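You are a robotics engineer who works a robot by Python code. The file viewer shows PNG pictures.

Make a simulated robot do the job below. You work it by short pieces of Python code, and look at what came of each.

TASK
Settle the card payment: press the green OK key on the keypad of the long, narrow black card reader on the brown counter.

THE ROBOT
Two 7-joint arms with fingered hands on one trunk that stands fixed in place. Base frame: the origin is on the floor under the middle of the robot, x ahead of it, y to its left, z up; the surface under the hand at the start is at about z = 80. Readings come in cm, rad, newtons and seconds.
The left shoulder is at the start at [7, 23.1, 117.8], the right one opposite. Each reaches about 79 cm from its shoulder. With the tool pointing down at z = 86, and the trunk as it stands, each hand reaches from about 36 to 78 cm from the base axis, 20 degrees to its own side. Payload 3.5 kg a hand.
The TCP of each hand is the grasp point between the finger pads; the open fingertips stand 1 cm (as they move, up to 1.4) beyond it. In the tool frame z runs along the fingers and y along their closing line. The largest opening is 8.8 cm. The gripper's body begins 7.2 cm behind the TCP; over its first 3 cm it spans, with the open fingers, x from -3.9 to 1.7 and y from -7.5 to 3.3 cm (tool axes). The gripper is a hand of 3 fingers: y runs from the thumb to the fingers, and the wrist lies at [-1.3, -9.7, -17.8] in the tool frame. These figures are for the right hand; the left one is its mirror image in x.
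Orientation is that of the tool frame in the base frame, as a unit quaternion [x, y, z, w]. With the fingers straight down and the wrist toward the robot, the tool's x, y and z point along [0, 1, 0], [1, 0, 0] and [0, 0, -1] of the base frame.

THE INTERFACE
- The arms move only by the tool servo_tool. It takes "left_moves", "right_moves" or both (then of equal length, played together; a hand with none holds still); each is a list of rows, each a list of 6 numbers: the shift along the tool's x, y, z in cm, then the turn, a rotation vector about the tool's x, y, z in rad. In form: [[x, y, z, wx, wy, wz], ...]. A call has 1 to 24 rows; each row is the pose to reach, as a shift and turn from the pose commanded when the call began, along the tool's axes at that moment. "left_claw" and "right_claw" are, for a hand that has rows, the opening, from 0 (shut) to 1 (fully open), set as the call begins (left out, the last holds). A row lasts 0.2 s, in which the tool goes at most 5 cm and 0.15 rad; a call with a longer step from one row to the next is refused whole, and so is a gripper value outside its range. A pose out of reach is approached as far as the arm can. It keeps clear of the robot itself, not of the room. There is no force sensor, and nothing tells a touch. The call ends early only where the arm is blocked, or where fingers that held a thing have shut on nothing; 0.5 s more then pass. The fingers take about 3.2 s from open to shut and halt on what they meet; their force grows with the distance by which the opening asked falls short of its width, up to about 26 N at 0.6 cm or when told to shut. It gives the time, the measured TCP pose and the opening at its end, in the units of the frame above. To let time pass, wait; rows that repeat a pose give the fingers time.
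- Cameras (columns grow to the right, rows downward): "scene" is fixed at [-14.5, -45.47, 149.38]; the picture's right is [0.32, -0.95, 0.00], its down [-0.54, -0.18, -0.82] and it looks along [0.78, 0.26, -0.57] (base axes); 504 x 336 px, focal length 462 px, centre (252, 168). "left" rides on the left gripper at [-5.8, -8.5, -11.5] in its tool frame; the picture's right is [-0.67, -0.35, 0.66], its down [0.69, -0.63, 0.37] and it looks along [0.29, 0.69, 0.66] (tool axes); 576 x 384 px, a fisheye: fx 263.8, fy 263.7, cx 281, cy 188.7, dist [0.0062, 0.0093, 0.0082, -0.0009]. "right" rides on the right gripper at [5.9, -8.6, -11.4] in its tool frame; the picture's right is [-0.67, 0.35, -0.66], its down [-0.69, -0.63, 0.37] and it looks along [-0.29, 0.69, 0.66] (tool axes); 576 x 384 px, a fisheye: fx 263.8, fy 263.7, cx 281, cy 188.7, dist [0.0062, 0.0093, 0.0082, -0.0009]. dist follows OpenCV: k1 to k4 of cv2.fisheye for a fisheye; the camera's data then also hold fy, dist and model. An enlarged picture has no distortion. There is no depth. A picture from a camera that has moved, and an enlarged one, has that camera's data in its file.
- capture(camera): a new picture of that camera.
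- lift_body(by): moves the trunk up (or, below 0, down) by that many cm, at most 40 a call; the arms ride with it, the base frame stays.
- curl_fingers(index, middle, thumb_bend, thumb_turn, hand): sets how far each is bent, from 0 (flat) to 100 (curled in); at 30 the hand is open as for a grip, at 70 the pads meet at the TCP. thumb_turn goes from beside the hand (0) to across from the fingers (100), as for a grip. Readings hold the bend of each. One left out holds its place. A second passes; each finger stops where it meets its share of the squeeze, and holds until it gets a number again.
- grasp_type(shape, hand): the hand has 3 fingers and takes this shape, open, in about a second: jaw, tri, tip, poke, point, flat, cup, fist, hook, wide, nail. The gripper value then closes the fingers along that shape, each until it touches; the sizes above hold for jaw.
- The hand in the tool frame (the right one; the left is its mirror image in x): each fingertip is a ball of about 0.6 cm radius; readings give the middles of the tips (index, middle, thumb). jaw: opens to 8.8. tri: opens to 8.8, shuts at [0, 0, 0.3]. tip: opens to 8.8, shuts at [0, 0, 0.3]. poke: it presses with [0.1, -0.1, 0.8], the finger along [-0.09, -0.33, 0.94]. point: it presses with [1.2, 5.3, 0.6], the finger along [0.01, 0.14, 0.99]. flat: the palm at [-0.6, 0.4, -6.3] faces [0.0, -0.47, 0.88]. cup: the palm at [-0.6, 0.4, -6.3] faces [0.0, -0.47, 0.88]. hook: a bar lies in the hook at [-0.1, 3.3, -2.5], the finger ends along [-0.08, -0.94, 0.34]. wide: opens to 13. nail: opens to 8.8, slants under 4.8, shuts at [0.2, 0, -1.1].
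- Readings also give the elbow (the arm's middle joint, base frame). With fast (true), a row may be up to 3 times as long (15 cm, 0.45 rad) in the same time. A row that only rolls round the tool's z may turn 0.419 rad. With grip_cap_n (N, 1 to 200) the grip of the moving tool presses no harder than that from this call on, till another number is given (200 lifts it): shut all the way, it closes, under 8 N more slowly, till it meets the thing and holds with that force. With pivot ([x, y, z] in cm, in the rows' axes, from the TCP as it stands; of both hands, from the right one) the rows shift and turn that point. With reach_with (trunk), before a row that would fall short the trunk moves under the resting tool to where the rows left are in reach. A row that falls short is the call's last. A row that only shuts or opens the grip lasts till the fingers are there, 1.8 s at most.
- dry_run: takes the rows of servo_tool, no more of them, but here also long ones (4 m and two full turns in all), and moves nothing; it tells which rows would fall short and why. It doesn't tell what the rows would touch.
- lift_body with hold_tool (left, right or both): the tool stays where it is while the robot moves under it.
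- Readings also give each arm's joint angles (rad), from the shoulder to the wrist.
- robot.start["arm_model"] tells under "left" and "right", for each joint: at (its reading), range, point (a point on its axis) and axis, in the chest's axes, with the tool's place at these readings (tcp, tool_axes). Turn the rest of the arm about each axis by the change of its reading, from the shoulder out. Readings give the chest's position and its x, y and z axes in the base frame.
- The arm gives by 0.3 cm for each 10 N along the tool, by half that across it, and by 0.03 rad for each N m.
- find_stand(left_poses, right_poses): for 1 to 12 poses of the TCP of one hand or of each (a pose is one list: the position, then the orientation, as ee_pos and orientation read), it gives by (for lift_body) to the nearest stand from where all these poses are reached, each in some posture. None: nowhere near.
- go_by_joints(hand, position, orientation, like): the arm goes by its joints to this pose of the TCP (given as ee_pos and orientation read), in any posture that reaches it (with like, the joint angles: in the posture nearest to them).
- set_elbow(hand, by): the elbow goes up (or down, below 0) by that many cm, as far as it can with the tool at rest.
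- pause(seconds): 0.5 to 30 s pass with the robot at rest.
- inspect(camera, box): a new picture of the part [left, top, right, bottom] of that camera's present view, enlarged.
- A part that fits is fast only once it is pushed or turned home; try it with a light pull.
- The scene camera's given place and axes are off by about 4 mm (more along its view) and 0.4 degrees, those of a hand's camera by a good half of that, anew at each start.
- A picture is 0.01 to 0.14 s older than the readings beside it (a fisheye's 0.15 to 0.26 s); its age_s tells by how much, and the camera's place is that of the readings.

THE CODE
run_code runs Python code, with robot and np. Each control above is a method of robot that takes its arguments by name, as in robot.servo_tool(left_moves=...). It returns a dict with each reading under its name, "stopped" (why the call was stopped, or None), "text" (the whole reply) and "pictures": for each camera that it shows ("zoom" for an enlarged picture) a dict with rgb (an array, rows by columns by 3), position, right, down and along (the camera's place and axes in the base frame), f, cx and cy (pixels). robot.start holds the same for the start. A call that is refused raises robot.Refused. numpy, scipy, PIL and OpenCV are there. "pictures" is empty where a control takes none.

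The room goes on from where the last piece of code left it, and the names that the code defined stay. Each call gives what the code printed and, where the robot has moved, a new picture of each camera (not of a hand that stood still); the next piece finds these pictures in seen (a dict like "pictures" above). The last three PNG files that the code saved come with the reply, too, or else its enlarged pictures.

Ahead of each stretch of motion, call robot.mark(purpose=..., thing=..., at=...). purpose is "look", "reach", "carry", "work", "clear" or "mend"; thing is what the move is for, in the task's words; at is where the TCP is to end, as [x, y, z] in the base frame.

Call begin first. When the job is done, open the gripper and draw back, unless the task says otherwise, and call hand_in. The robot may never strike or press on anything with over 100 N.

Request:
begin()

```text
The code runs in /workdir/runs/start0.
t: 0.0
left_ee_pos: [46.51, -5.36, 118.68]
left_orientation: [0.707, 0.707, 0.0, -0.001]
left_finger_gap: 8.77
left_shape: jaw
left_bend: [30.0, 30.0, 30.0, 97.0]
left_fingertips: [[-0.51, 4.92, 0.14], [0.87, 4.94, 0.27], [0.01, -4.98, 0.11]]
left_joint angles: [2.187, 0.62, -1.29, 1.639, 2.101, -1.95, 2.135]
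left_elbow: [32.89, 24.38, 133.51]
right_ee_pos: [31.51, -47.32, 106.89]
right_orientation: [0.706, 0.708, -0.001, -0.001]
right_finger_gap: 8.78
right_shape: jaw
right_bend: [30.0, 30.0, 30.0, 97.0]
right_fingertips: [[0.48, 4.93, 0.12], [-0.87, 5.06, 0.32], [0.0, -4.93, 0.1]]
right_joint angles: [-0.885, 1.346, 1.286, 2.201, 2.018, -1.428, 0.674]
right_elbow: [-5.94, -52.63, 116.86]
trunk travel left (down, up): [-23.1, 22.4]
chest position: [1.18, -0.07, 115.39]
chest axes: [[0.9909, 0.0006, -0.1347], [-0.0004, 1.0, 0.0018], [0.1347, -0.0017, 0.9909]]
at 0 s; pictures: scene, right, left
```

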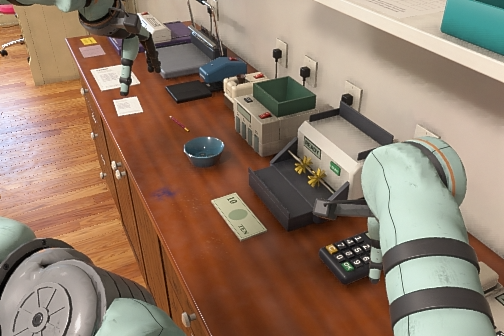

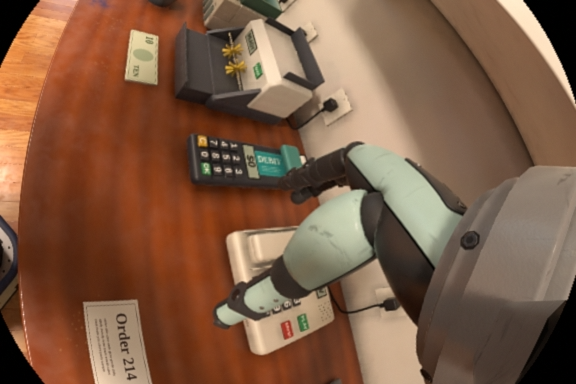

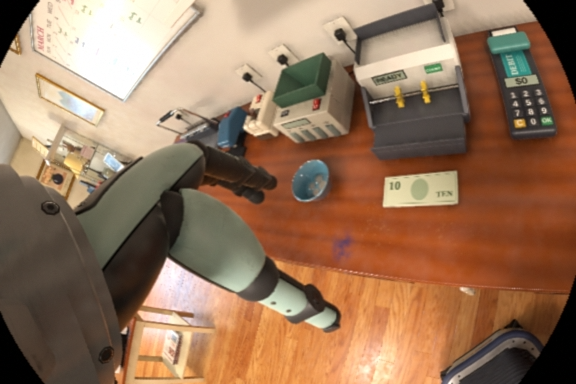

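```python
from PIL import Image
S=robot.start
print(S.keys())
for k,p in S['pictures'].items():
    print(k,{a:b for a,b in p.items() if a!='rgb'})
Z={}
for cam,box in [('scene',[310,225,394,291]),('right',[175,120,265,200]),('left',[490,70,576,150])]:
    r=robot.inspect(camera=cam,box=box)
    p=r['pictures']['zoom']; Z[cam]=p
    print(cam,p['rgb'].shape,{a:b for a,b in p.items() if a!='rgb'})
    Image.fromarray(p['rgb']).save(f'z_{cam}.png')
print(S['arm_model'])
```

```text
dict_keys(['stopped', 'text', 't', 'left_ee_pos', 'left_orientation', 'left_finger_gap', 'left_shape', 'left_bend', 'left_fingertips', 'left_joint angles', 'left_elbow', 'right_ee_pos', 'right_orientation', 'right_finger_gap', 'right_shape', 'right_bend', 'right_fingertips', 'right_joint angles', 'right_elbow', 'trunk travel left (down, up)', 'chest position', 'chest axes', 'pictures', 'arm_model'])
scene {'position': array([-14.5 , -45.47, 149.38]), 'right': array([ 0.3159, -0.9488,  0.    ]), 'down': array([-0.5381, -0.1791, -0.8236]), 'along': array([ 0.7815,  0.2602, -0.5671]), 'f': 461.6, 'cx': 252.0, 'cy': 168.0, 'age_s': 0.096}
right {'position': array([ 22.89, -41.34, 118.34]), 'right': array([ 0.35  , -0.6686,  0.6561]), 'down': array([-0.6287, -0.6869, -0.3647]), 'along': array([ 0.6945, -0.2848, -0.6607]), 'f': 263.8, 'cx': 281.0, 'cy': 188.7, 'fy': 263.7, 'dist': array([ 0.0062,  0.0093,  0.0082, -0.0009]), 'model': 'fisheye', 'age_s': 0.219}
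left {'position': array([ 38.01, -11.15, 130.4 ]), 'right': array([-0.3482, -0.6699, -0.6556]), 'down': array([-0.6314,  0.6846, -0.3642]), 'along': array([ 0.6929,  0.2871, -0.6614]), 'f': 263.8, 'cx': 281.0, 'cy': 188.7, 'fy': 263.7, 'dist': array([ 0.0062,  0.0093,  0.0082, -0.0009]), 'model': 'fisheye', 'age_s': 0.191}
scene (336, 504, 3) {'position': array([-14.5 , -45.47, 149.38]), 'right': array([ 0.3159, -0.9488,  0.    ]), 'down': array([-0.5381, -0.1791, -0.8236]), 'along': array([ 0.7815,  0.2602, -0.5671]), 'f': 2349.8, 'cx': -257.1, 'cy': -290.2, 'age_s': 0.096}
right (576, 576, 3) {'position': array([ 22.89, -41.34, 118.34]), 'right': array([ 0.35  , -0.6686,  0.6561]), 'down': array([-0.6287, -0.6869, -0.3647]), 'along': array([ 0.6945, -0.2848, -0.6607]), 'f': 1540.7, 'cx': 669.5, 'cy': 470.0, 'age_s': 0.219}
left (576, 576, 3) {'position': array([ 38.01, -11.15, 130.4 ]), 'right': array([-0.3482, -0.6699, -0.6556]), 'down': array([-0.6314,  0.6846, -0.3642]), 'along': array([ 0.6929,  0.2871, -0.6614]), 'f': 294.2, 'cx': -55.1, 'cy': 630.7, 'age_s': 0.191}
{'left': {'at': [2.1869, 0.61942, -1.2891, 1.63852, 2.1019, -1.95041, 2.13436], 'range': [[-1.15192, 2.96706], [-0.40143, 2.56563], [-2.56563, 2.56563], [0.03491, 2.51327], [-2.86234, 2.86234], [-2.86234, 2.86234], [-3.00197, 3.00197]], 'point': [[3.77, 17.51, 0.07], [5.39, 23.33, 3.06], [12.38, 24.58, 8.65], [28.93, 24.65, 22.01], [31.47, 15.74, 24.49], [32.11, -3.64, 25.92], [35.98, -3.65, 22.01]], 'axis': [[0.0003, -0.9559, -0.2938], [-0.5795, -0.2396, 0.779], [-0.7737, -0.1388, -0.6182], [0.6279, -0.0369, -0.7774], [-0.0325, 0.9968, -0.0735], [-0.8722, 0.4614, -0.1622], [-0.7046, 0.0016, 0.7097]], 'slides': [False, False, False, False, False, False, False], 'tcp': [44.12, -4.95, 9.62], 'tool_axes':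 [[-0.0009, 1.0, -0.0031], [0.9908, 0.0013, 0.1356], [0.1356, -0.003, -0.9908]]}, 'right': {'at': [-0.88558, 1.34652, 1.28561, 2.20138, 2.01708, -1.42803, 0.67352], 'range': [[-1.15192, 2.96706], [-0.40143, 2.56563], [-2.56563, 2.56563], [0.03491, 2.51327], [-2.86234, 2.86234], [-2.86234, 2.86234], [-3.00197, 3.00197]], 'point': [[3.76, -17.09, 0.13], [2.21, -23.61, 0.84], [-1.29, -31.93, 0.42], [-7.09, -52.4, 0.72], [1.55, -52.92, 4.84], [18.87, -48.13, 12.25], [22.75, -48.15, 8.35]], 'axis': [[-0.0008, -0.9548, 0.2972], [-0.6343, 0.2303, 0.738], [-0.3878, -0.9206, -0.046], [-0.4204, 0.1322, 0.8976], [0.8912, 0.2461, 0.3811], [0.736, -0.6764, 0.028], [0.7045, -0.0022, -0.7097]], 'slides': [False, False, False, False, False, False, False], 'tcp': [30.88, -46.92, -4.06], 'tool_axes': [[-0.0004, 1.0, -0.0036], [0.9908, 0.0009, 0.1355], [0.1355, -0.0035, -0.9908]]}}
at 0 s; pictures: z_scene.png, z_right.png, z_left.png
```

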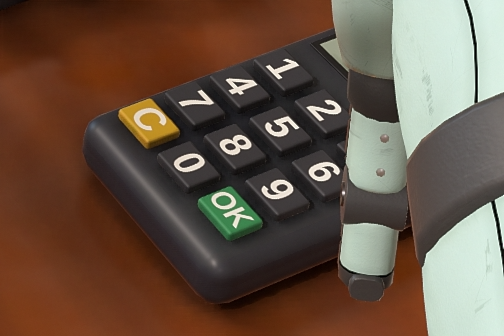

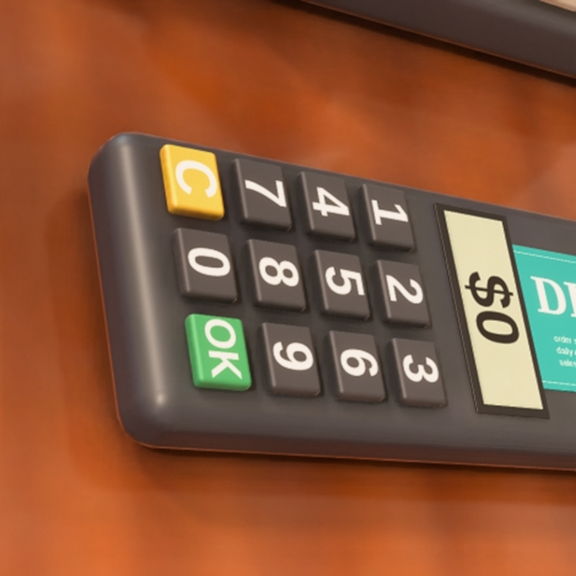

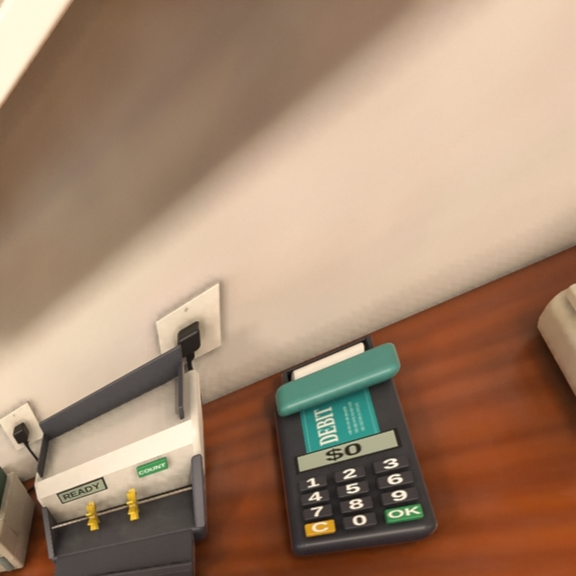

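```python
r=robot.inspect(camera='left',box=[508,90,558,136]); p=r['pictures']['zoom']; Z['left2']=p
print(p['rgb'].shape,{a:b for a,b in p.items() if a!='rgb'})
Image.fromarray(p['rgb']).save('z_left2.png')
def ray(p,uv):
    d=p['along']+p['right']*(uv[0]-p['cx'])/p['f']+p['down']*(uv[1]-p['cy'])/p['f']
    return np.array(p['position'],float),d/np.linalg.norm(d)
def tri(rs):
    A=np.zeros((3,3));b=np.zeros(3)
    for o,d in rs:
        M=np.eye(3)-np.outer(d,d);A+=M;b+=M@o
    x=np.linalg.solve(A,b)
    return x,[float(np.linalg.norm(np.cross(x-o,d))) for o,d in rs]
pts={'OK':[(230,212),(220,351),(404,513)],'C':[(149,121),(193,180),(319,527)],'1':[(284,70),(388,213),(313,483)],'9':[(278,190),(292,358),(399,495)],'5':[(283,130),(343,282),(353,489)]}
for k,v in pts.items():
    rs=[ray(Z[c],uv) for c,uv in zip(['scene','right','left'],v)]
    print(k,*[np.round(a,2) for a in tri(rs)], np.round(tri(rs[1:])[0],2), np.round(tri(rs[1:])[1],2))
```

```text
(576, 576, 3) {'position': array([ 38.01, -11.15, 130.4 ]), 'right': array([-0.3482, -0.6699, -0.6556]), 'down': array([-0.6314,  0.6846, -0.3642]), 'along': array([ 0.6929,  0.2871, -0.6614]), 'f': 947.5, 'cx': -1097.7, 'cy': 713.5, 'age_s': 0.191}
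OK [ 50.46 -43.02  83.1 ] [0.31 0.17 0.14] [ 50.38 -42.92  83.02] [0.01 0.01]
C [ 54.46 -39.21  82.97] [0.31 0.23 0.08] [ 54.37 -39.09  82.91] [0.07 0.07]
1 [ 59.05 -43.88  83.05] [0.3  0.19 0.12] [ 58.9  -43.7   83.12] [0.02 0.02]
9 [ 52.09 -44.61  83.15] [0.31 0.21 0.1 ] [ 52.02 -44.53  83.04] [0.06 0.06]
5 [ 55.59 -44.29  83.03] [0.32 0.19 0.15] [ 55.44 -44.11  83.07] [0. 0.]
at 0 s; pictures: z_left2.png
```

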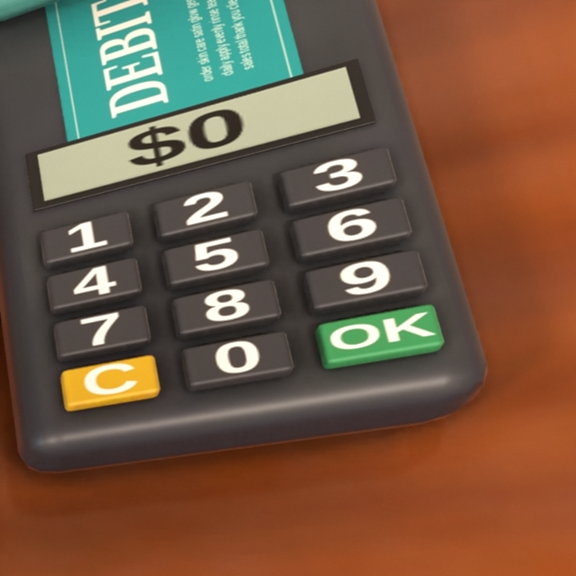

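```python
import cv2
from scipy.spatial.transform import Rotation as Rot
def fray(p,uv):
    if p.get('model')=='fisheye':
        K=np.array([[p['f'],0,p['cx']],[0,p['fy'],p['cy']],[0,0,1]])
        n=cv2.fisheye.undistortPoints(np.array([[uv]],float),K,np.array(p['dist']))[0,0]
        d=p['along']+p['right']*n[0]+p['down']*n[1]
        return np.array(p['position'],float),d/np.linalg.norm(d)
    return ray(p,uv)
def onz(r,z): o,d=r; return o+d*(z-o[2])/d[2]
P=S['pictures']
print('counter back', [np.round(onz(fray(P['right'],uv),80),1) for uv in [(300,135),(350,320),(362,380)]], [np.round(onz(ray(Z['left'],uv),80),1) for uv in [(210,402),(570,242)]])
print('counter front', [np.round(onz(fray(P['scene'],uv),80),1) for uv in [(67,40),(140,190),(210,334)]])
print('OK', tri([ray(Z['right'],(220,351)),ray(Z['left2'],(380,331))]))
for c in P: Image.fromarray(P[c]['rgb']).resize((P[c]['rgb'].shape[1]*2,P[c]['rgb'].shape[0]*2),Image.LANCZOS).save(f'f_{c}.png')
R0=Rot.from_quat(S['right_orientation']); p0=np.array(S['right_ee_pos'])
rows=[list(R0.inv().apply(np.array(t)-p0))+[0,0,0] for t in ([50.4,-43,89],[50.4,-43,83.3])]
print(robot.dry_run(right_moves=rows)['text'])
```

```text
counter back [array([ 83.6, -55. ,  80. ]), array([ 48.4, -90.5,  80. ]), array([  36.2, -101.9,   80. ])] [array([ 83.3, -55.3,  80. ]), array([ 63.2, -76.5,  80. ])]
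counter front [array([150.2,  95.9,  80. ]), array([63.2,  9.7, 80. ]), array([ 30.4, -22.8,  80. ])]
OK (array([ 50.42620121, -42.95149168,  83.03985941]), [0.07141555584598933, 0.07141555584597624])
every row is in reach
right fingertips at the last pose, as now bent (base frame): [[55.2, -42.4, 83.3], [55.3, -43.8, 83.2], [45.3, -42.9, 83.4]]
at 0 s; pictures: scene, f_scene.png, f_right.png, f_left.png
```

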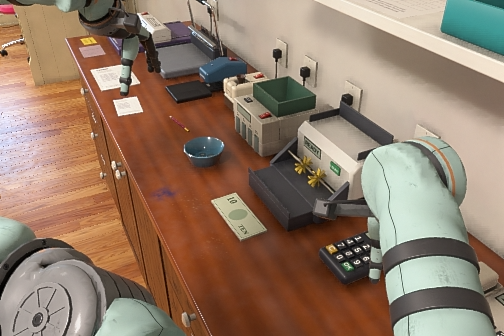

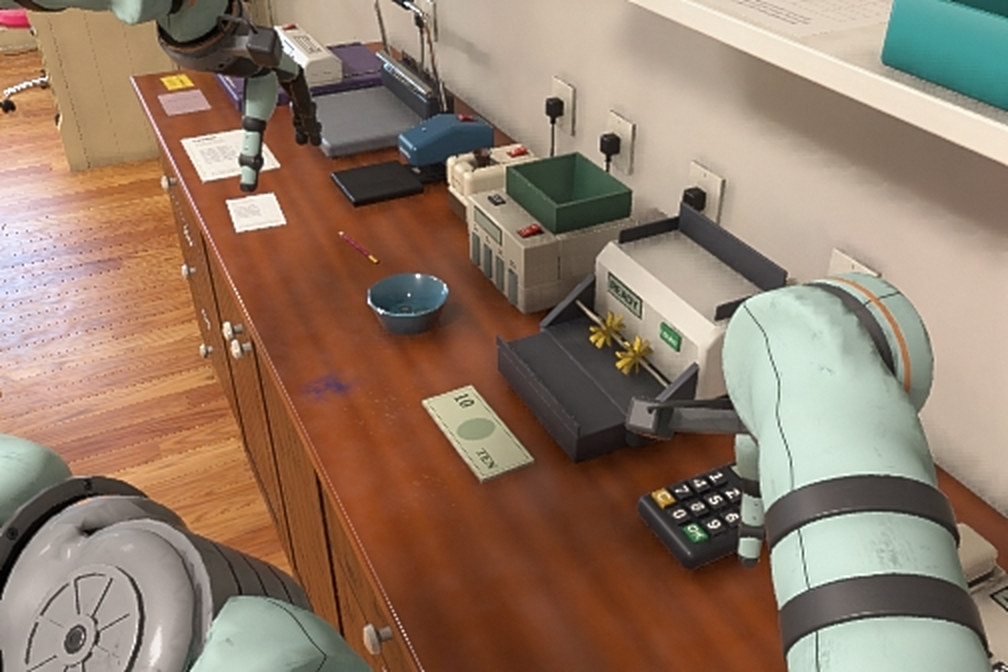

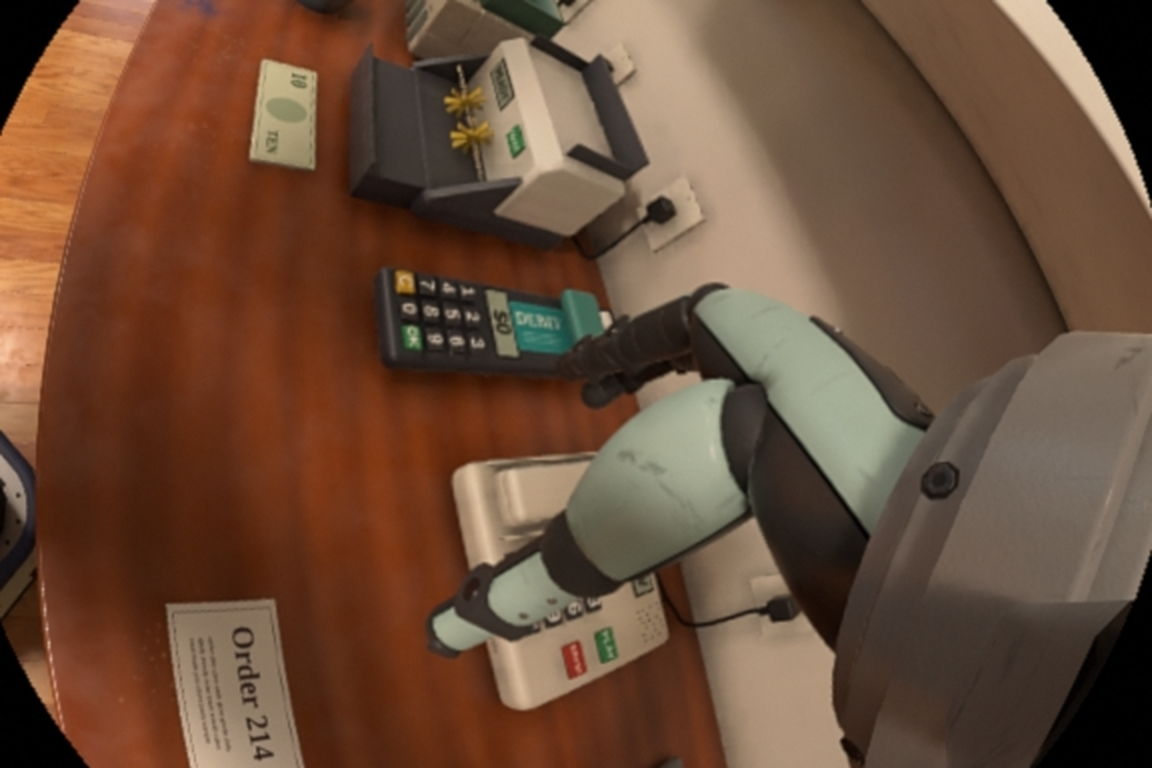

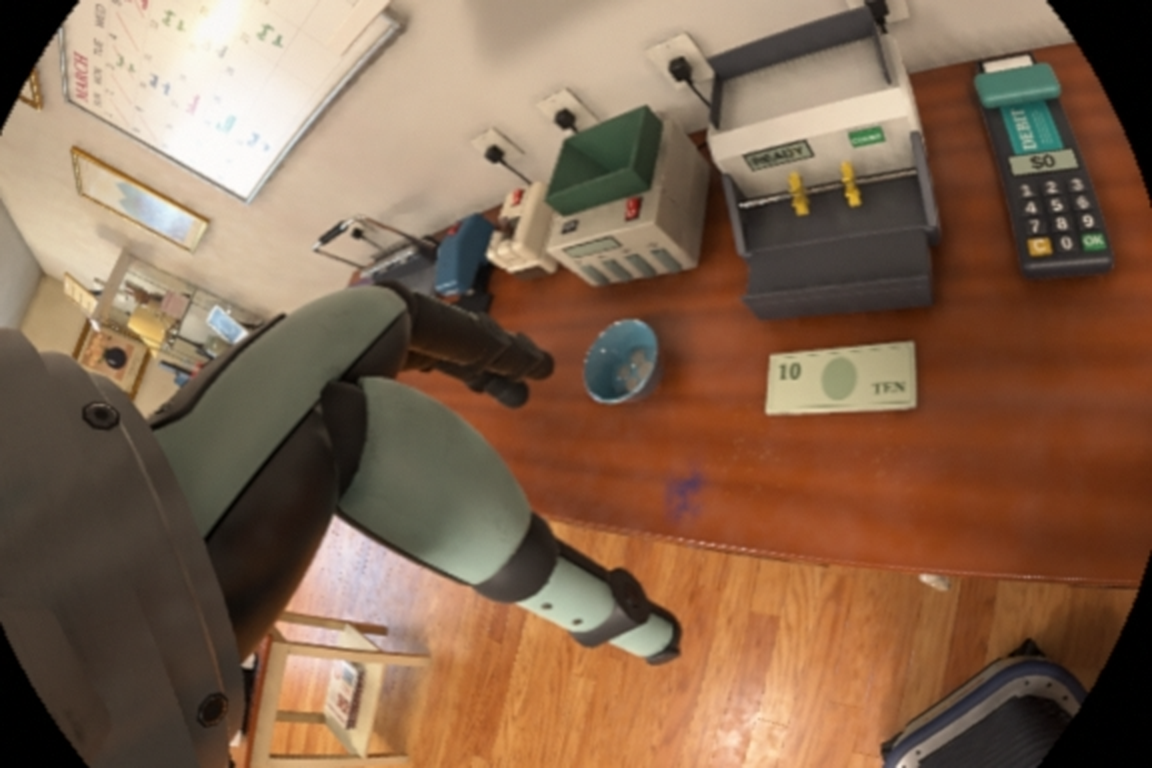

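```python
o,d=fray(P['right'],(500,100)); t=(138.7-(o[0]-o[1]))/(d[0]-d[1]); sh=o+t*d
fr=onz(fray(P['right'],(545,57)),sh[2]); print('shelf',sh,fr,(138.7-(fr[0]-fr[1]))/2**.5)
KEY=np.array([50.42,-42.97,83.05]); PT=np.array([0.1,-0.1,0.8])
Rd=Rot.from_matrix(np.array([[0,1,0],[1,0,0],[0,0,-1]]).T)
goal=KEY+[0,0,3.0]-Rd.apply(PT)
robot.mark(purpose='reach',thing='green OK key of the card reader',at=goal.tolist())
r=robot.grasp_type(shape='poke',hand='right'); print(r['text'])
p0=np.array(r['right_ee_pos']); R0=Rot.from_quat(r['right_orientation'])
n=11
rows=[]
for i in range(1,n+1):
    s=i/n; s=s*s*(3-2*s)
    rows.append(list(R0.inv().apply((goal-p0)*s))+[0,0,0])
r=robot.servo_tool(right_moves=rows); print(r['text']); print(goal)
```

```text
shelf [ 71.66804168 -67.03195832 127.07642567] [ 43.87449318 -50.99225392 127.07642567] 30.994790363730363
t: 1.6
left_ee_pos: [46.5, -5.43, 118.78]
left_orientation: [0.707, 0.707, 0.0, -0.001]
left_finger_gap: 8.77
left_shape: jaw
left_bend: [30.0, 30.0, 30.0, 97.0]
left_fingertips: [[-0.51, 4.92, 0.14], [0.87, 4.94, 0.27], [0.01, -4.98, 0.11]]
left_joint angles: [2.189, 0.618, -1.29, 1.637, 2.105, -1.951, 2.135]
left_elbow: [32.9, 24.31, 133.2]
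right_ee_pos: [31.5, -47.37, 106.9]
right_orientation: [0.706, 0.708, -0.001, -0.001]
right_finger_gap: 0.0
right_shape: poke
right_bend: [68.0, 90.0, 100.0, 94.0]
right_fingertips: [[0.13, 0.44, 0.37], [-0.82, -0.34, -3.52], [0.91, 0.18, -3.31]]
right_joint angles: [-0.885, 1.347, 1.286, 2.199, 2.019, -1.429, 0.672]
right_elbow: [-5.94, -52.63, 116.86]
trunk travel left (down, up): [-23.1, 22.4]
chest position: [1.18, -0.07, 115.39]
chest axes: [[0.9909, 0.0003, -0.1347], [0.0, 1.0, 0.0018], [0.1347, -0.0018, 0.9909]]
t: 4.8
left_ee_pos: [46.52, -5.42, 118.77]
left_orientation: [0.707, 0.707, 0.0, -0.001]
left_finger_gap: 8.77
left_shape: jaw
left_bend: [30.0, 30.0, 30.0, 97.0]
left_fingertips: [[-0.51, 4.92, 0.14], [0.87, 4.94, 0.27], [0.01, -4.98, 0.11]]
left_joint angles: [2.19, 0.618, -1.292, 1.641, 2.107, -1.951, 2.138]
left_elbow: [32.88, 24.27, 133.52]
right_ee_pos: [50.61, -43.02, 87.02]
right_orientation: [0.706, 0.708, -0.001, -0.001]
right_finger_gap: 0.0
right_shape: poke
right_bend: [71.0, 93.0, 100.0, 100.0]
right_fingertips: [[0.2, 0.03, 0.31], [-0.81, -0.29, -3.94], [0.51, -0.32, -3.48]]
right_joint angles: [-1.15, 2.398, 0.572, 1.658, 1.054, -0.19, 1.318]
right_elbow: [20.71, -46.74, 125.77]
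right joints allow a turn about the tool's z of: [0.873, -0.524]
trunk travel left (down, up): [-23.1, 22.4]
chest position: [1.33, -0.17, 115.42]
chest axes: [[0.9907, 0.0002, -0.1358], [0.0, 1.0, 0.0015], [0.1358, -0.0015, 0.9907]]
[ 50.52 -43.07  86.85]
at 5 s; pictures: scene, right
```

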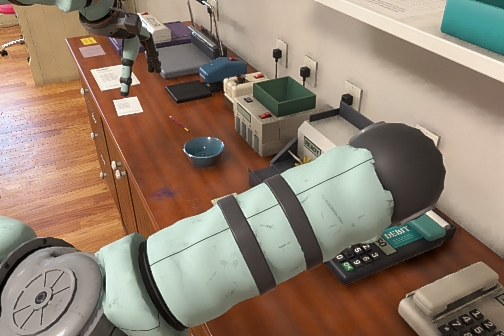

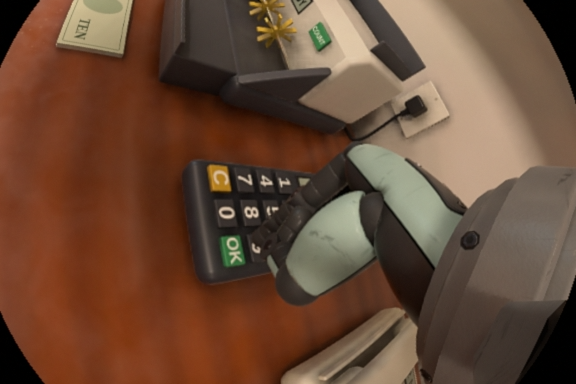

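```python
last=r
z=robot.inspect(camera='right',box=[200,195,296,291])['pictures']['zoom']; Z['r2']=z
print({a:b for a,b in z.items() if a!='rgb'})
def proj(p,X):
    d=np.array(X)-p['position']; w=d@p['along']
    return np.array([p['cx']+p['f']*(d@p['right'])/w,p['cy']+p['f']*(d@p['down'])/w])
p1=np.array(last['right_ee_pos']);R1=Rot.from_quat(last['right_orientation'])
tip=p1+R1.apply(last['right_fingertips'][0]); print(tip)
im=z['rgb'].copy()
cv2.circle(im,tuple(int(a) for a in proj(z,KEY)),3,(255,0,0),-1)
cv2.circle(im,tuple(int(a) for a in proj(z,tip)),int(0.6*z['f']/np.linalg.norm(tip-z['position'])),(0,255,255),1)
cv2.circle(im,tuple(int(a) for a in proj(z,[tip[0],tip[1],KEY[2]])),3,(0,0,255),-1)
Image.fromarray(im).save('a.png')
zs=robot.inspect(camera='scene',box=[325,205,460,295])['pictures']['zoom']; Image.fromarray(zs['rgb']).save('b.png')
```

```text
{'position': array([ 41.98, -37.16,  98.54]), 'right': array([ 0.3514, -0.6701,  0.6538]), 'down': array([-0.6301, -0.6857, -0.3642]), 'along': array([ 0.6925, -0.2839, -0.6632]), 'f': 1448.0, 'cx': 486.4, 'cy': -34.8, 'age_s': 0.212}
[ 50.63855705 -42.81991718  86.70991718]
at 5 s; pictures: a.png, b.png
```

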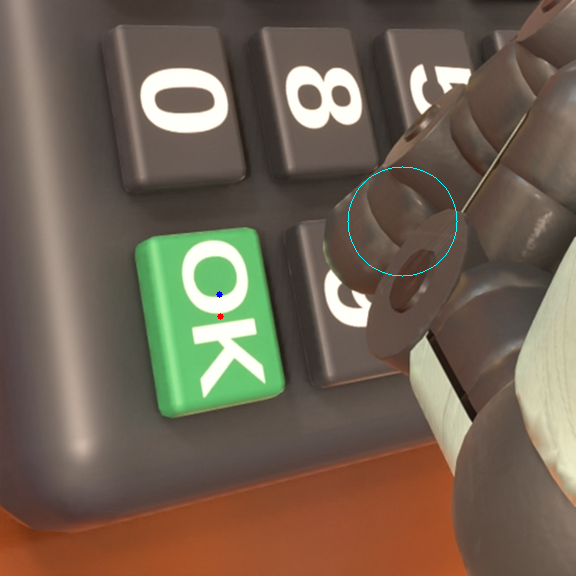

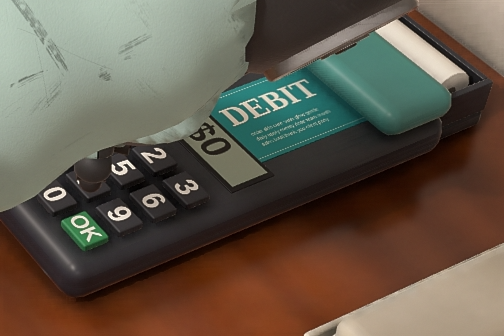

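```python
zs2=robot.inspect(camera='scene',box=[322,238,376,274])['pictures']['zoom']
im=zs2['rgb'].copy()
print(proj(zs2,KEY),proj(zs2,tip),zs2['f'])
Image.fromarray(im).resize((1008,672),Image.LANCZOS).save('c.png')
k=tri([ray(zs,(86,229)),ray(z,(220,318))]); t_=tri([ray(zs,(90,179)),ray(z,(380,241))])
print(k,t_,t_[0]-k[0])
print(tri([ray(Z['right'],(221,351)),ray(z,(220,318))]),tri([ray(Z['left2'],(380,331)),ray(z,(220,318))]))
```

```text
[224.56288312 278.38590827] [239.73231169 142.16309148] 4308.0
(array([ 50.53951443, -43.12728088,  83.18481727]), [0.24176491135779815, 0.24176491135780492]) (array([ 50.6465173 , -42.95181323,  86.5530909 ]), [0.2507179744703421, 0.2507179744703402]) [0.10700287 0.17546765 3.36827364]
(array([ 50.34764191, -42.9403721 ,  83.10862178]), [0.02469748903666988, 0.02469748903669119]) (array([ 50.47901097, -43.03632905,  82.96435476]), [0.03167855094417337, 0.031678550944166196])
at 5 s; pictures: c.png
```

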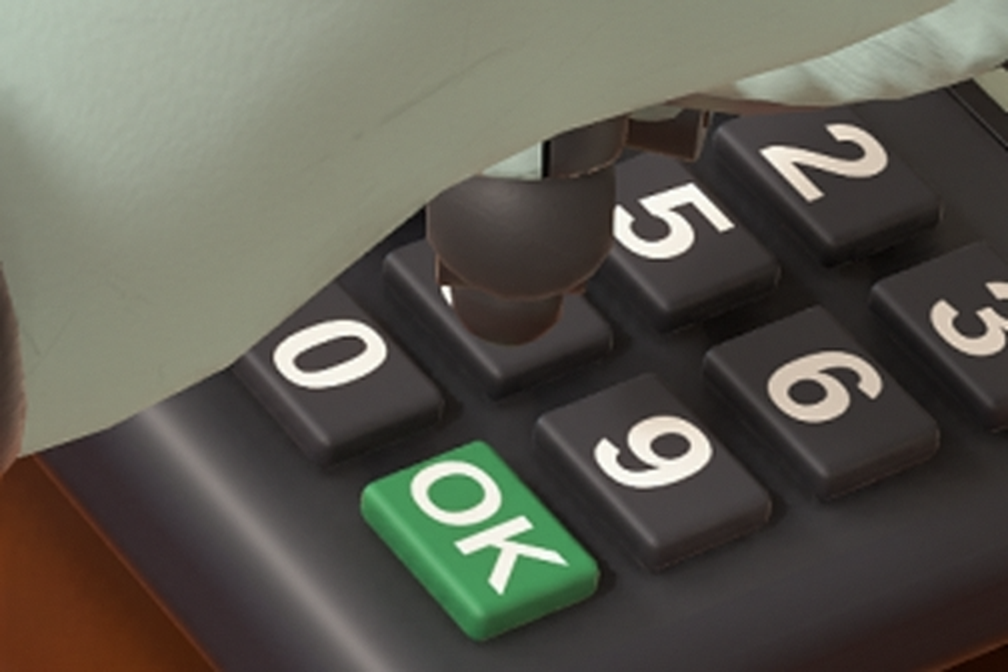

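```python
d=np.array([-0.17,-0.16,-3.35])
robot.mark(purpose='work',thing='green OK key of the card reader',at=(p1+d).tolist())
rows=[]
for dz,s in [(0.6,.4),(1.4,.8),(2.1,1),(2.6,1),(2.95,1),(3.2,1),(3.35,1)]:
    rows.append(list(R1.inv().apply([d[0]*s,d[1]*s,-dz]))+[0,0,0])
r=robot.servo_tool(right_moves=rows); last=r
print(r['stopped'],*[f'{k}: {r[k]}' for k in r if k.startswith('right')],sep='\n')
z3=robot.inspect(camera='right',box=[205,190,301,286])['pictures']['zoom']; Image.fromarray(z3['rgb']).save('a.png')
z4=robot.inspect(camera='scene',box=[325,205,460,295])['pictures']['zoom']; Image.fromarray(z4['rgb']).save('b.png')
z5=robot.inspect(camera='right',box=[190,120,380,290])['pictures']['zoom']; Image.fromarray(z5['rgb']).save('c.png')
```

```text
None
right_ee_pos: [50.4, -43.15, 84.2]
right_orientation: [0.706, 0.708, 0.0, -0.001]
right_finger_gap: 0.0
right_shape: poke
right_bend: [71.0, 93.0, 100.0, 100.0]
right_fingertips: [[0.2, 0.03, 0.31], [-0.81, -0.29, -3.94], [0.51, -0.32, -3.48]]
right_joint angles: [-1.136, 2.552, 0.377, 1.627, -0.326, -0.141, 2.808]
right_elbow: [24.03, -43.72, 125.8]
right hand out of reach, approached as far as the arm can: row 7 (row 7: joint 1, 2 at its end (1 is at the shoulder); short by 0.3 cm and 0.0 rad)
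right joints allow a turn about the tool's z of: [0.0, 0.0]
at 6 s; pictures: scene, right, a.png, b.png, c.png
```

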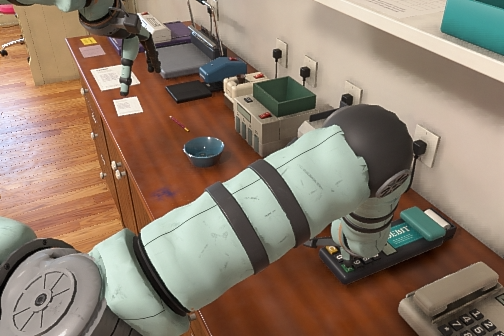

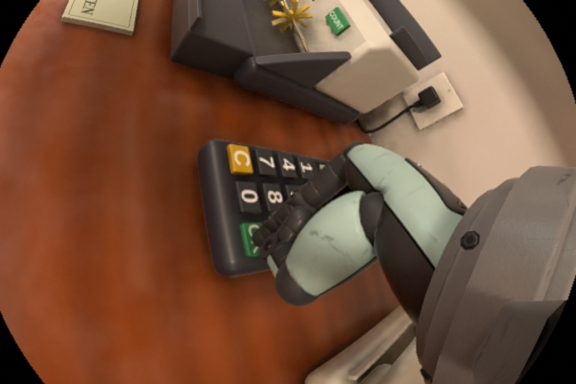

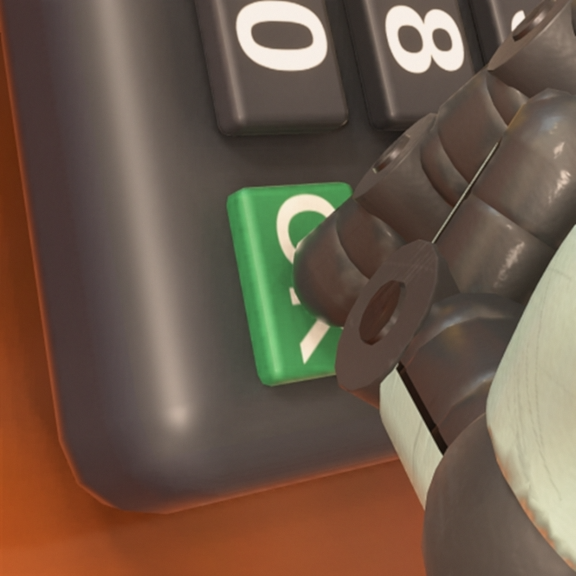

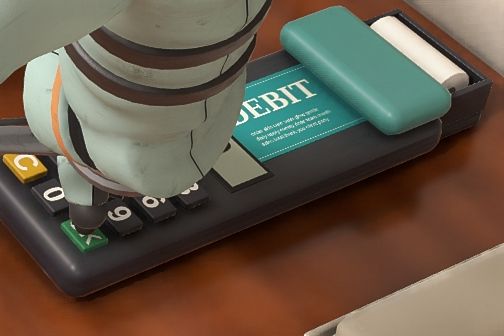

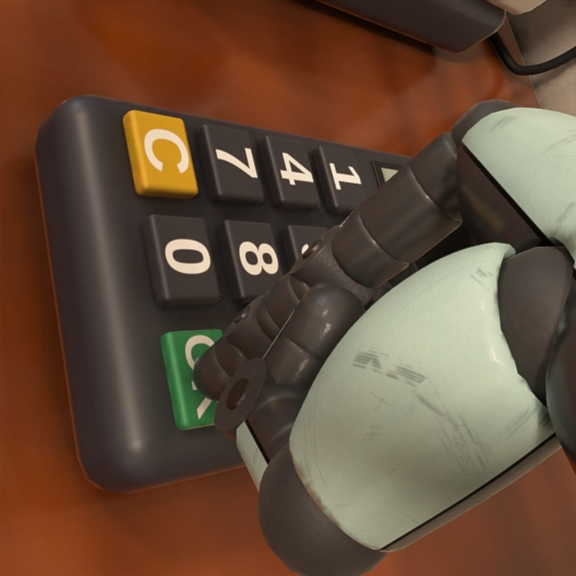

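```python
z6=robot.inspect(camera='scene',box=[322,238,376,274])['pictures']['zoom']
Image.fromarray(z6['rgb']).resize((1008,672),Image.LANCZOS).save('c.png')
print(last['text'])
for rows in ([[0,0,0.3,0,0,0],[0,0,0.6,0,0,0]],[[0,0,0.3,0.015,0,0],[0,0,0.6,0.03,0,0]],[[0,0,0.3,0.03,0,0],[0,0,0.6,0.06,0,0]],[[0,0,-3,0,0,0],[0,-4,-10,0,0,0]]):
    print(rows,robot.dry_run(right_moves=rows)['text'])
```

```text
t: 6.5
left_ee_pos: [46.5, -5.41, 118.8]
left_orientation: [0.707, 0.707, 0.0, -0.001]
left_finger_gap: 8.77
left_shape: jaw
left_bend: [30.0, 30.0, 30.0, 97.0]
left_fingertips: [[-0.51, 4.92, 0.14], [0.87, 4.94, 0.27], [0.01, -4.98, 0.11]]
left_joint angles: [2.197, 0.618, -1.29, 1.637, 2.11, -1.955, 2.138]
left_elbow: [32.77, 24.23, 133.39]
right_ee_pos: [50.4, -43.15, 84.2]
right_orientation: [0.706, 0.708, 0.0, -0.001]
right_finger_gap: 0.0
right_shape: poke
right_bend: [71.0, 93.0, 100.0, 100.0]
right_fingertips: [[0.2, 0.03, 0.31], [-0.81, -0.29, -3.94], [0.51, -0.32, -3.48]]
right_joint angles: [-1.136, 2.552, 0.377, 1.627, -0.326, -0.141, 2.808]
right_elbow: [24.03, -43.72, 125.8]
right hand out of reach, approached as far as the arm can: row 7 (row 7: joint 1, 2 at its end (1 is at the shoulder); short by 0.3 cm and 0.0 rad)
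right joints allow a turn about the tool's z of: [0.0, 0.0]
trunk travel left (down, up): [-23.1, 22.4]
chest position: [1.35, 0.02, 115.26]
chest axes: [[0.9905, 0.0002, -0.1373], [0.0, 1.0, 0.0012], [0.1373, -0.0012, 0.9905]]
[[0, 0, 0.3, 0, 0, 0], [0, 0, 0.6, 0, 0, 0]] right hand would fall short: row 2 (row 2: joint 1, 2 at its end (1 is at the shoulder); short by 0.5 cm and 0.0 rad; another posture of the arm reaches the last pose; with reach_with the robot looks for a place from which the rows are in reach)
right fingertips at the last pose, as now bent (base frame): [[50.2, -42.9, 83.1], [49.9, -43.9, 87.3], [49.9, -42.6, 86.9]]
[[0, 0, 0.3, 0.015, 0, 0], [0, 0, 0.6, 0.03, 0, 0]] right hand would fall short: row 2 (row 2: joint 1, 2 at its end (1 is at the shoulder); short by 0.5 cm and 0.017 rad; another posture of the arm reaches the last pose; with reach_with the robot looks for a place from which the rows are in reach)
right fingertips at the last pose, as now bent (base frame): [[50.2, -42.9, 83.1], [50.0, -43.9, 87.4], [50.0, -42.6, 87.0]]
[[0, 0, 0.3, 0.03, 0, 0], [0, 0, 0.6, 0.06, 0, 0]] right hand would fall short: row 2 (row 2: joint 1, 2 at its end (1 is at the shoulder); short by 0.6 cm and 0.035 rad; another posture of the arm reaches the last pose; with reach_with the robot looks for a place from which the rows are in reach)
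right fingertips at the last pose, as now bent (base frame): [[50.2, -42.9, 83.1], [50.1, -43.9, 87.4], [50.1, -42.6, 87.0]]
[[0, 0, -3, 0, 0, 0], [0, -4, -10, 0, 0, 0]] every row is in reach
right fingertips at the last pose, as now bent (base frame): [[46.2, -42.9, 93.7], [45.9, -43.9, 97.9], [45.9, -42.6, 97.5]]
at 6 s; pictures: scene, c.png
```

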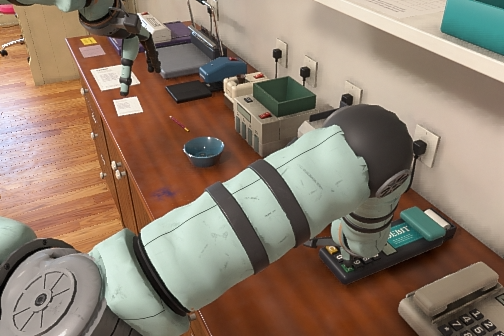

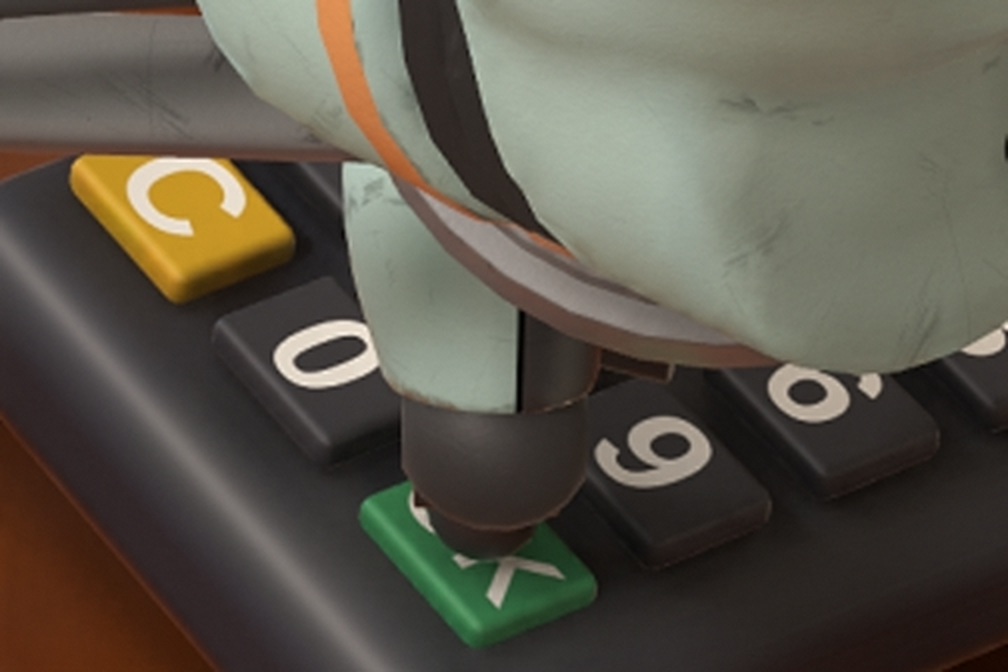

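```python
z7=robot.inspect(camera='left',box=[500,70,560,136])['pictures']['zoom']; Image.fromarray(z7['rgb']).save('a.png')
z8=robot.inspect(camera='scene',box=[365,225,419,261])['pictures']['zoom']; Image.fromarray(z8['rgb']).save('b.png')
a=np.hstack([zs2['rgb'][180:336,130:340],z6['rgb'][180:336,130:340]])
Image.fromarray(a).resize((a.shape[1]*3,a.shape[0]*3),Image.LANCZOS).save('c.png')
for rows in ([[0,0,0.2,-0.01,0,0],[0,0,0.4,-0.02,0,0]],[[0,0,0.3,-0.02,0,0],[0,0,0.6,-0.04,0,0],[0,0,0.9,-0.06,0,0]],[[0,0,0.3,0,0.02,0],[0,0,0.6,0,0.04,0],[0,0,0.9,0,0.06,0]],[[0,0,0.3,0,-0.02,0],[0,0,0.6,0,-0.04,0],[0,0,0.9,0,-0.06,0]]):
    print(rows,robot.dry_run(right_moves=rows)['text'])
```

```text
[[0, 0, 0.2, -0.01, 0, 0], [0, 0, 0.4, -0.02, 0, 0]] right hand would fall short: row 2 (row 2: joint 1, 2 at its end (1 is at the shoulder); short by 0.3 cm and 0.017 rad; another posture of the arm reaches the last pose; with reach_with the robot looks for a place from which the rows are in reach)
right fingertips at the last pose, as now bent (base frame): [[50.2, -42.9, 83.3], [49.8, -43.9, 87.5], [49.8, -42.6, 87.1]]
[[0, 0, 0.3, -0.02, 0, 0], [0, 0, 0.6, -0.04, 0, 0], [0, 0, 0.9, -0.06, 0, 0]] right hand would fall short: row 2, 3 (row 2: joint 1, 2 at its end (1 is at the shoulder); short by 0.5 cm and 0.017 rad; another posture of the arm reaches the last pose; with reach_with the robot looks for a place from which the rows are in reach)
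right fingertips at the last pose, as now bent (base frame): [[50.2, -42.9, 82.8], [49.7, -43.9, 87.0], [49.7, -42.6, 86.6]]
[[0, 0, 0.3, 0, 0.02, 0], [0, 0, 0.6, 0, 0.04, 0], [0, 0, 0.9, 0, 0.06, 0]] right hand would fall short: row 2, 3 (row 2: joint 1, 2, 7 at its end (1 is at the shoulder); short by 0.5 cm and 0.017 rad; another posture of the arm reaches the last pose; with reach_with the robot looks for a place from which the rows are in reach)
right fingertips at the last pose, as now bent (base frame): [[50.2, -42.9, 82.9], [49.9, -44.1, 87.0], [49.9, -42.8, 86.7]]
[[0, 0, 0.3, 0, -0.02, 0], [0, 0, 0.6, 0, -0.04, 0], [0, 0, 0.9, 0, -0.06, 0]] right hand would fall short: row 2, 3 (row 2: joint 1, 2 at its end (1 is at the shoulder); short by 0.5 cm and 0.017 rad; another posture of the arm reaches the last pose; with reach_with the robot looks for a place from which the rows are in reach)
right fingertips at the last pose, as now bent (base frame): [[50.2, -42.9, 82.8], [49.9, -43.7, 87.1], [49.9, -42.4, 86.6]]
at 6 s; pictures: scene, a.png, b.png, c.png
```

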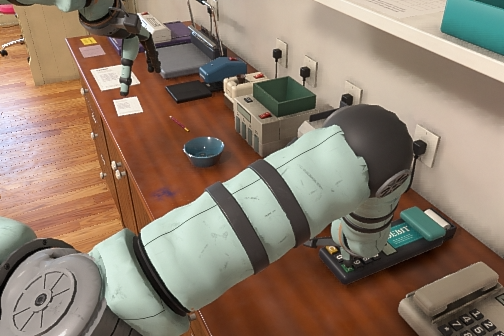

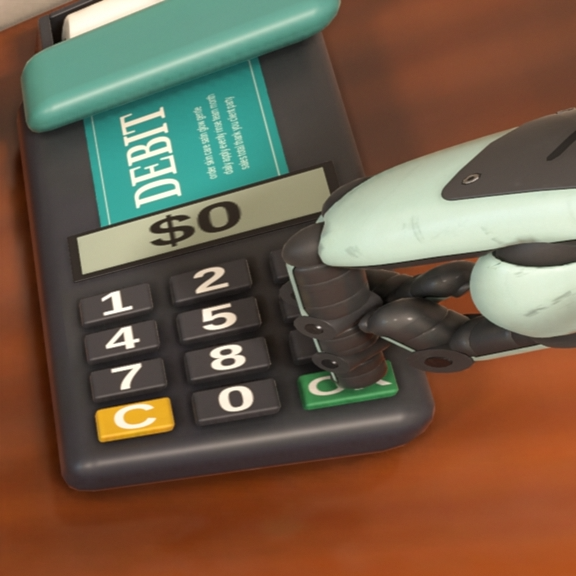

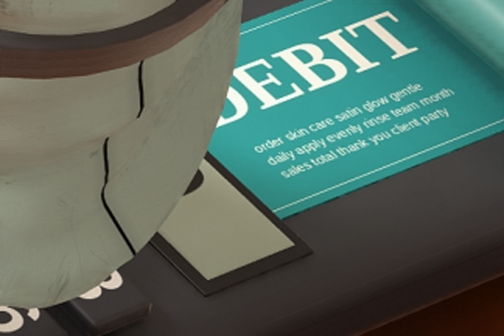

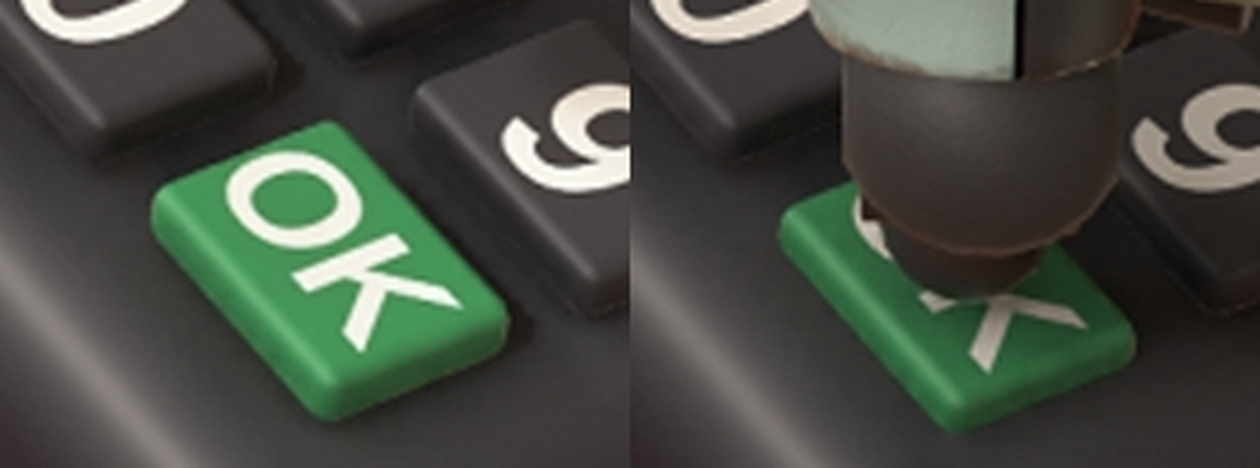

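```python
robot.mark(purpose='work',thing='green OK key of the card reader',at=[50.4,-43.15,83.85])
r=robot.lift_body(by=-0.35); last=r; print(r['text'])
z9=robot.inspect(camera='scene',box=[322,238,376,274])['pictures']['zoom']
a=np.hstack([z6['rgb'][180:336,130:340],z9['rgb'][180:336,130:340]])
Image.fromarray(a).resize((a.shape[1]*3,a.shape[0]*3),Image.LANCZOS).save('c.png')
z7=robot.inspect(camera='left',box=[500,70,560,136])['pictures']['zoom']; Image.fromarray(z7['rgb']).save('a.png')
```

```text
t: 7.3
left_ee_pos: [46.45, -5.35, 118.38]
left_orientation: [0.707, 0.707, 0.0, -0.001]
left_finger_gap: 8.77
left_shape: jaw
left_bend: [30.0, 30.0, 30.0, 97.0]
left_fingertips: [[-0.51, 4.92, 0.14], [0.87, 4.94, 0.27], [0.01, -4.98, 0.11]]
left_joint angles: [2.386, 0.649, -1.546, 1.642, 2.145, -1.674, 2.011]
left_elbow: [29.83, 23.85, 137.41]
right_ee_pos: [50.44, -43.15, 84.17]
right_orientation: [0.706, 0.708, 0.002, 0.001]
right_finger_gap: 0.0
right_shape: poke
right_bend: [71.0, 93.0, 100.0, 100.0]
right_fingertips: [[0.14, -0.02, 0.2], [-0.81, -0.29, -3.94], [0.51, -0.32, -3.48]]
right_joint angles: [-1.131, 2.548, 0.377, 1.628, -0.326, -0.143, 2.808]
right_elbow: [23.73, -43.66, 125.61]
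trunk travel left (down, up): [-22.7, 22.7]
chest position: [1.29, -0.15, 115.11]
chest axes: [[0.9903, 0.0001, -0.1386], [0.0, 1.0, 0.0008], [0.1386, -0.0008, 0.9903]]
at 7 s; pictures: scene, left, c.png, a.png
```

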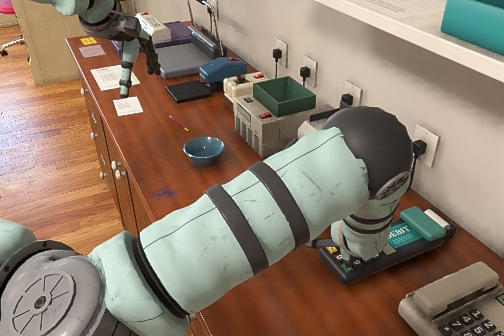

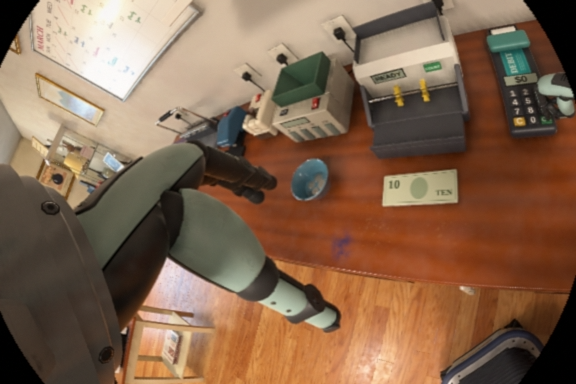

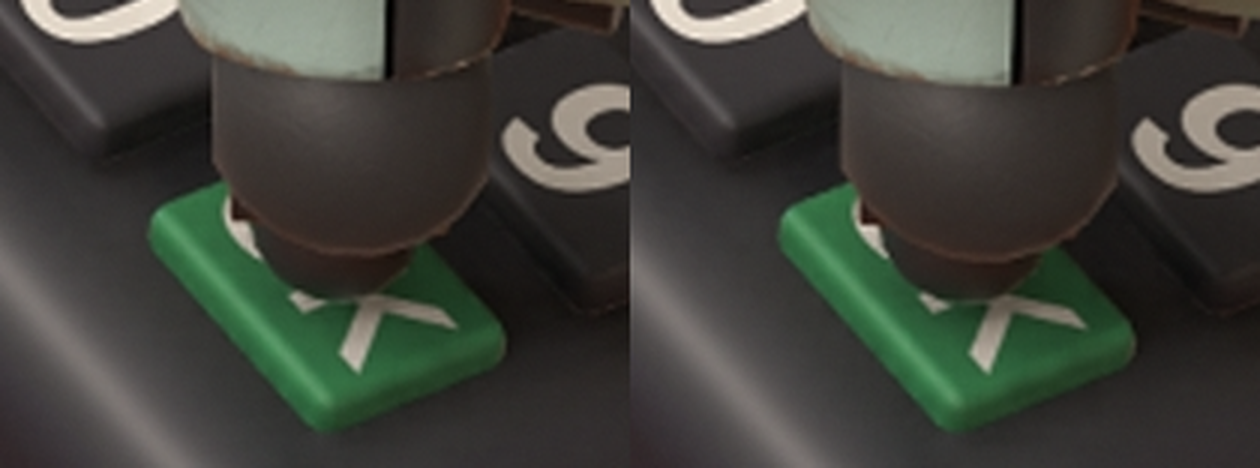

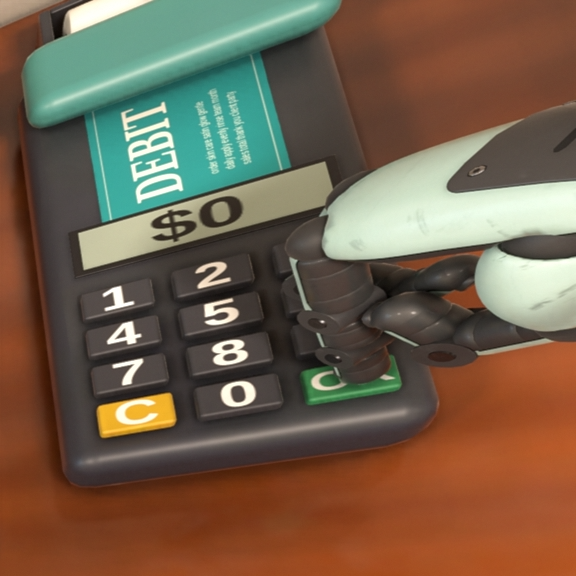

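```python
p2=np.array(last['right_ee_pos']);R2=Rot.from_quat(last['right_orientation'])
path=[(0,0,0.7),(0,0,2.0),(-0.6,0,4.0),(-2,0,6.5),(-4,0,9),(-6,0,11),(-7.5,0,12.4),(-8,0,13)]
rows=[list(R2.inv().apply(v))+[0,0,0] for v in path]
dr=robot.dry_run(right_moves=rows)['text']; print(dr)
if dr.startswith('every row'):
    robot.mark(purpose='clear',thing='green OK key of the card reader',at=(p2+path[-1]).tolist())
    r=robot.servo_tool(right_moves=rows); print(r['text'])
    if r['right_ee_pos'][2]>93:
        r=robot.grasp_type(shape='jaw',hand='right'); print(r['right_ee_pos'],r['right_finger_gap'])
    z7=robot.inspect(camera='left',box=[500,70,560,136])['pictures']['zoom']; Image.fromarray(z7['rgb']).save('a.png')
```

```text
every row is in reach
right fingertips at the last pose, as now bent (base frame): [[42.3, -42.9, 96.5], [42.0, -43.9, 100.6], [42.0, -42.6, 100.2]]
t: 9.2
left_ee_pos: [46.48, -5.37, 118.51]
left_orientation: [0.707, 0.707, 0.0, -0.001]
left_finger_gap: 8.77
left_shape: jaw
left_bend: [30.0, 30.0, 30.0, 97.0]
left_fingertips: [[-0.51, 4.92, 0.14], [0.87, 4.94, 0.27], [0.01, -4.98, 0.11]]
left_joint angles: [2.386, 0.649, -1.545, 1.642, 2.145, -1.676, 2.012]
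left_elbow: [29.61, 24.09, 137.69]
right_ee_pos: [42.26, -43.18, 96.77]
right_orientation: [0.707, 0.708, 0.0, 0.0]
right_finger_gap: 0.0
right_shape: poke
right_bend: [71.0, 93.0, 100.0, 100.0]
right_fingertips: [[0.14, -0.02, 0.2], [-0.81, -0.29, -3.94], [0.51, -0.32, -3.48]]
right_joint angles: [-0.19, 2.512, -0.351, 2.103, -0.059, -0.03, 2.471]
right_elbow: [13.77, -42.96, 136.69]
right joints allow a turn about the tool's z of: [0.0, -2.618]
trunk travel left (down, up): [-22.7, 22.7]
chest position: [1.4, -0.18, 115.06]
chest axes: [[0.9903, 0.0002, -0.1393], [0.0, 1.0, 0.0015], [0.1393, -0.0015, 0.9903]]
[42.25, -43.19, 96.74] 8.18
at 11 s; pictures: scene, right, a.png
```

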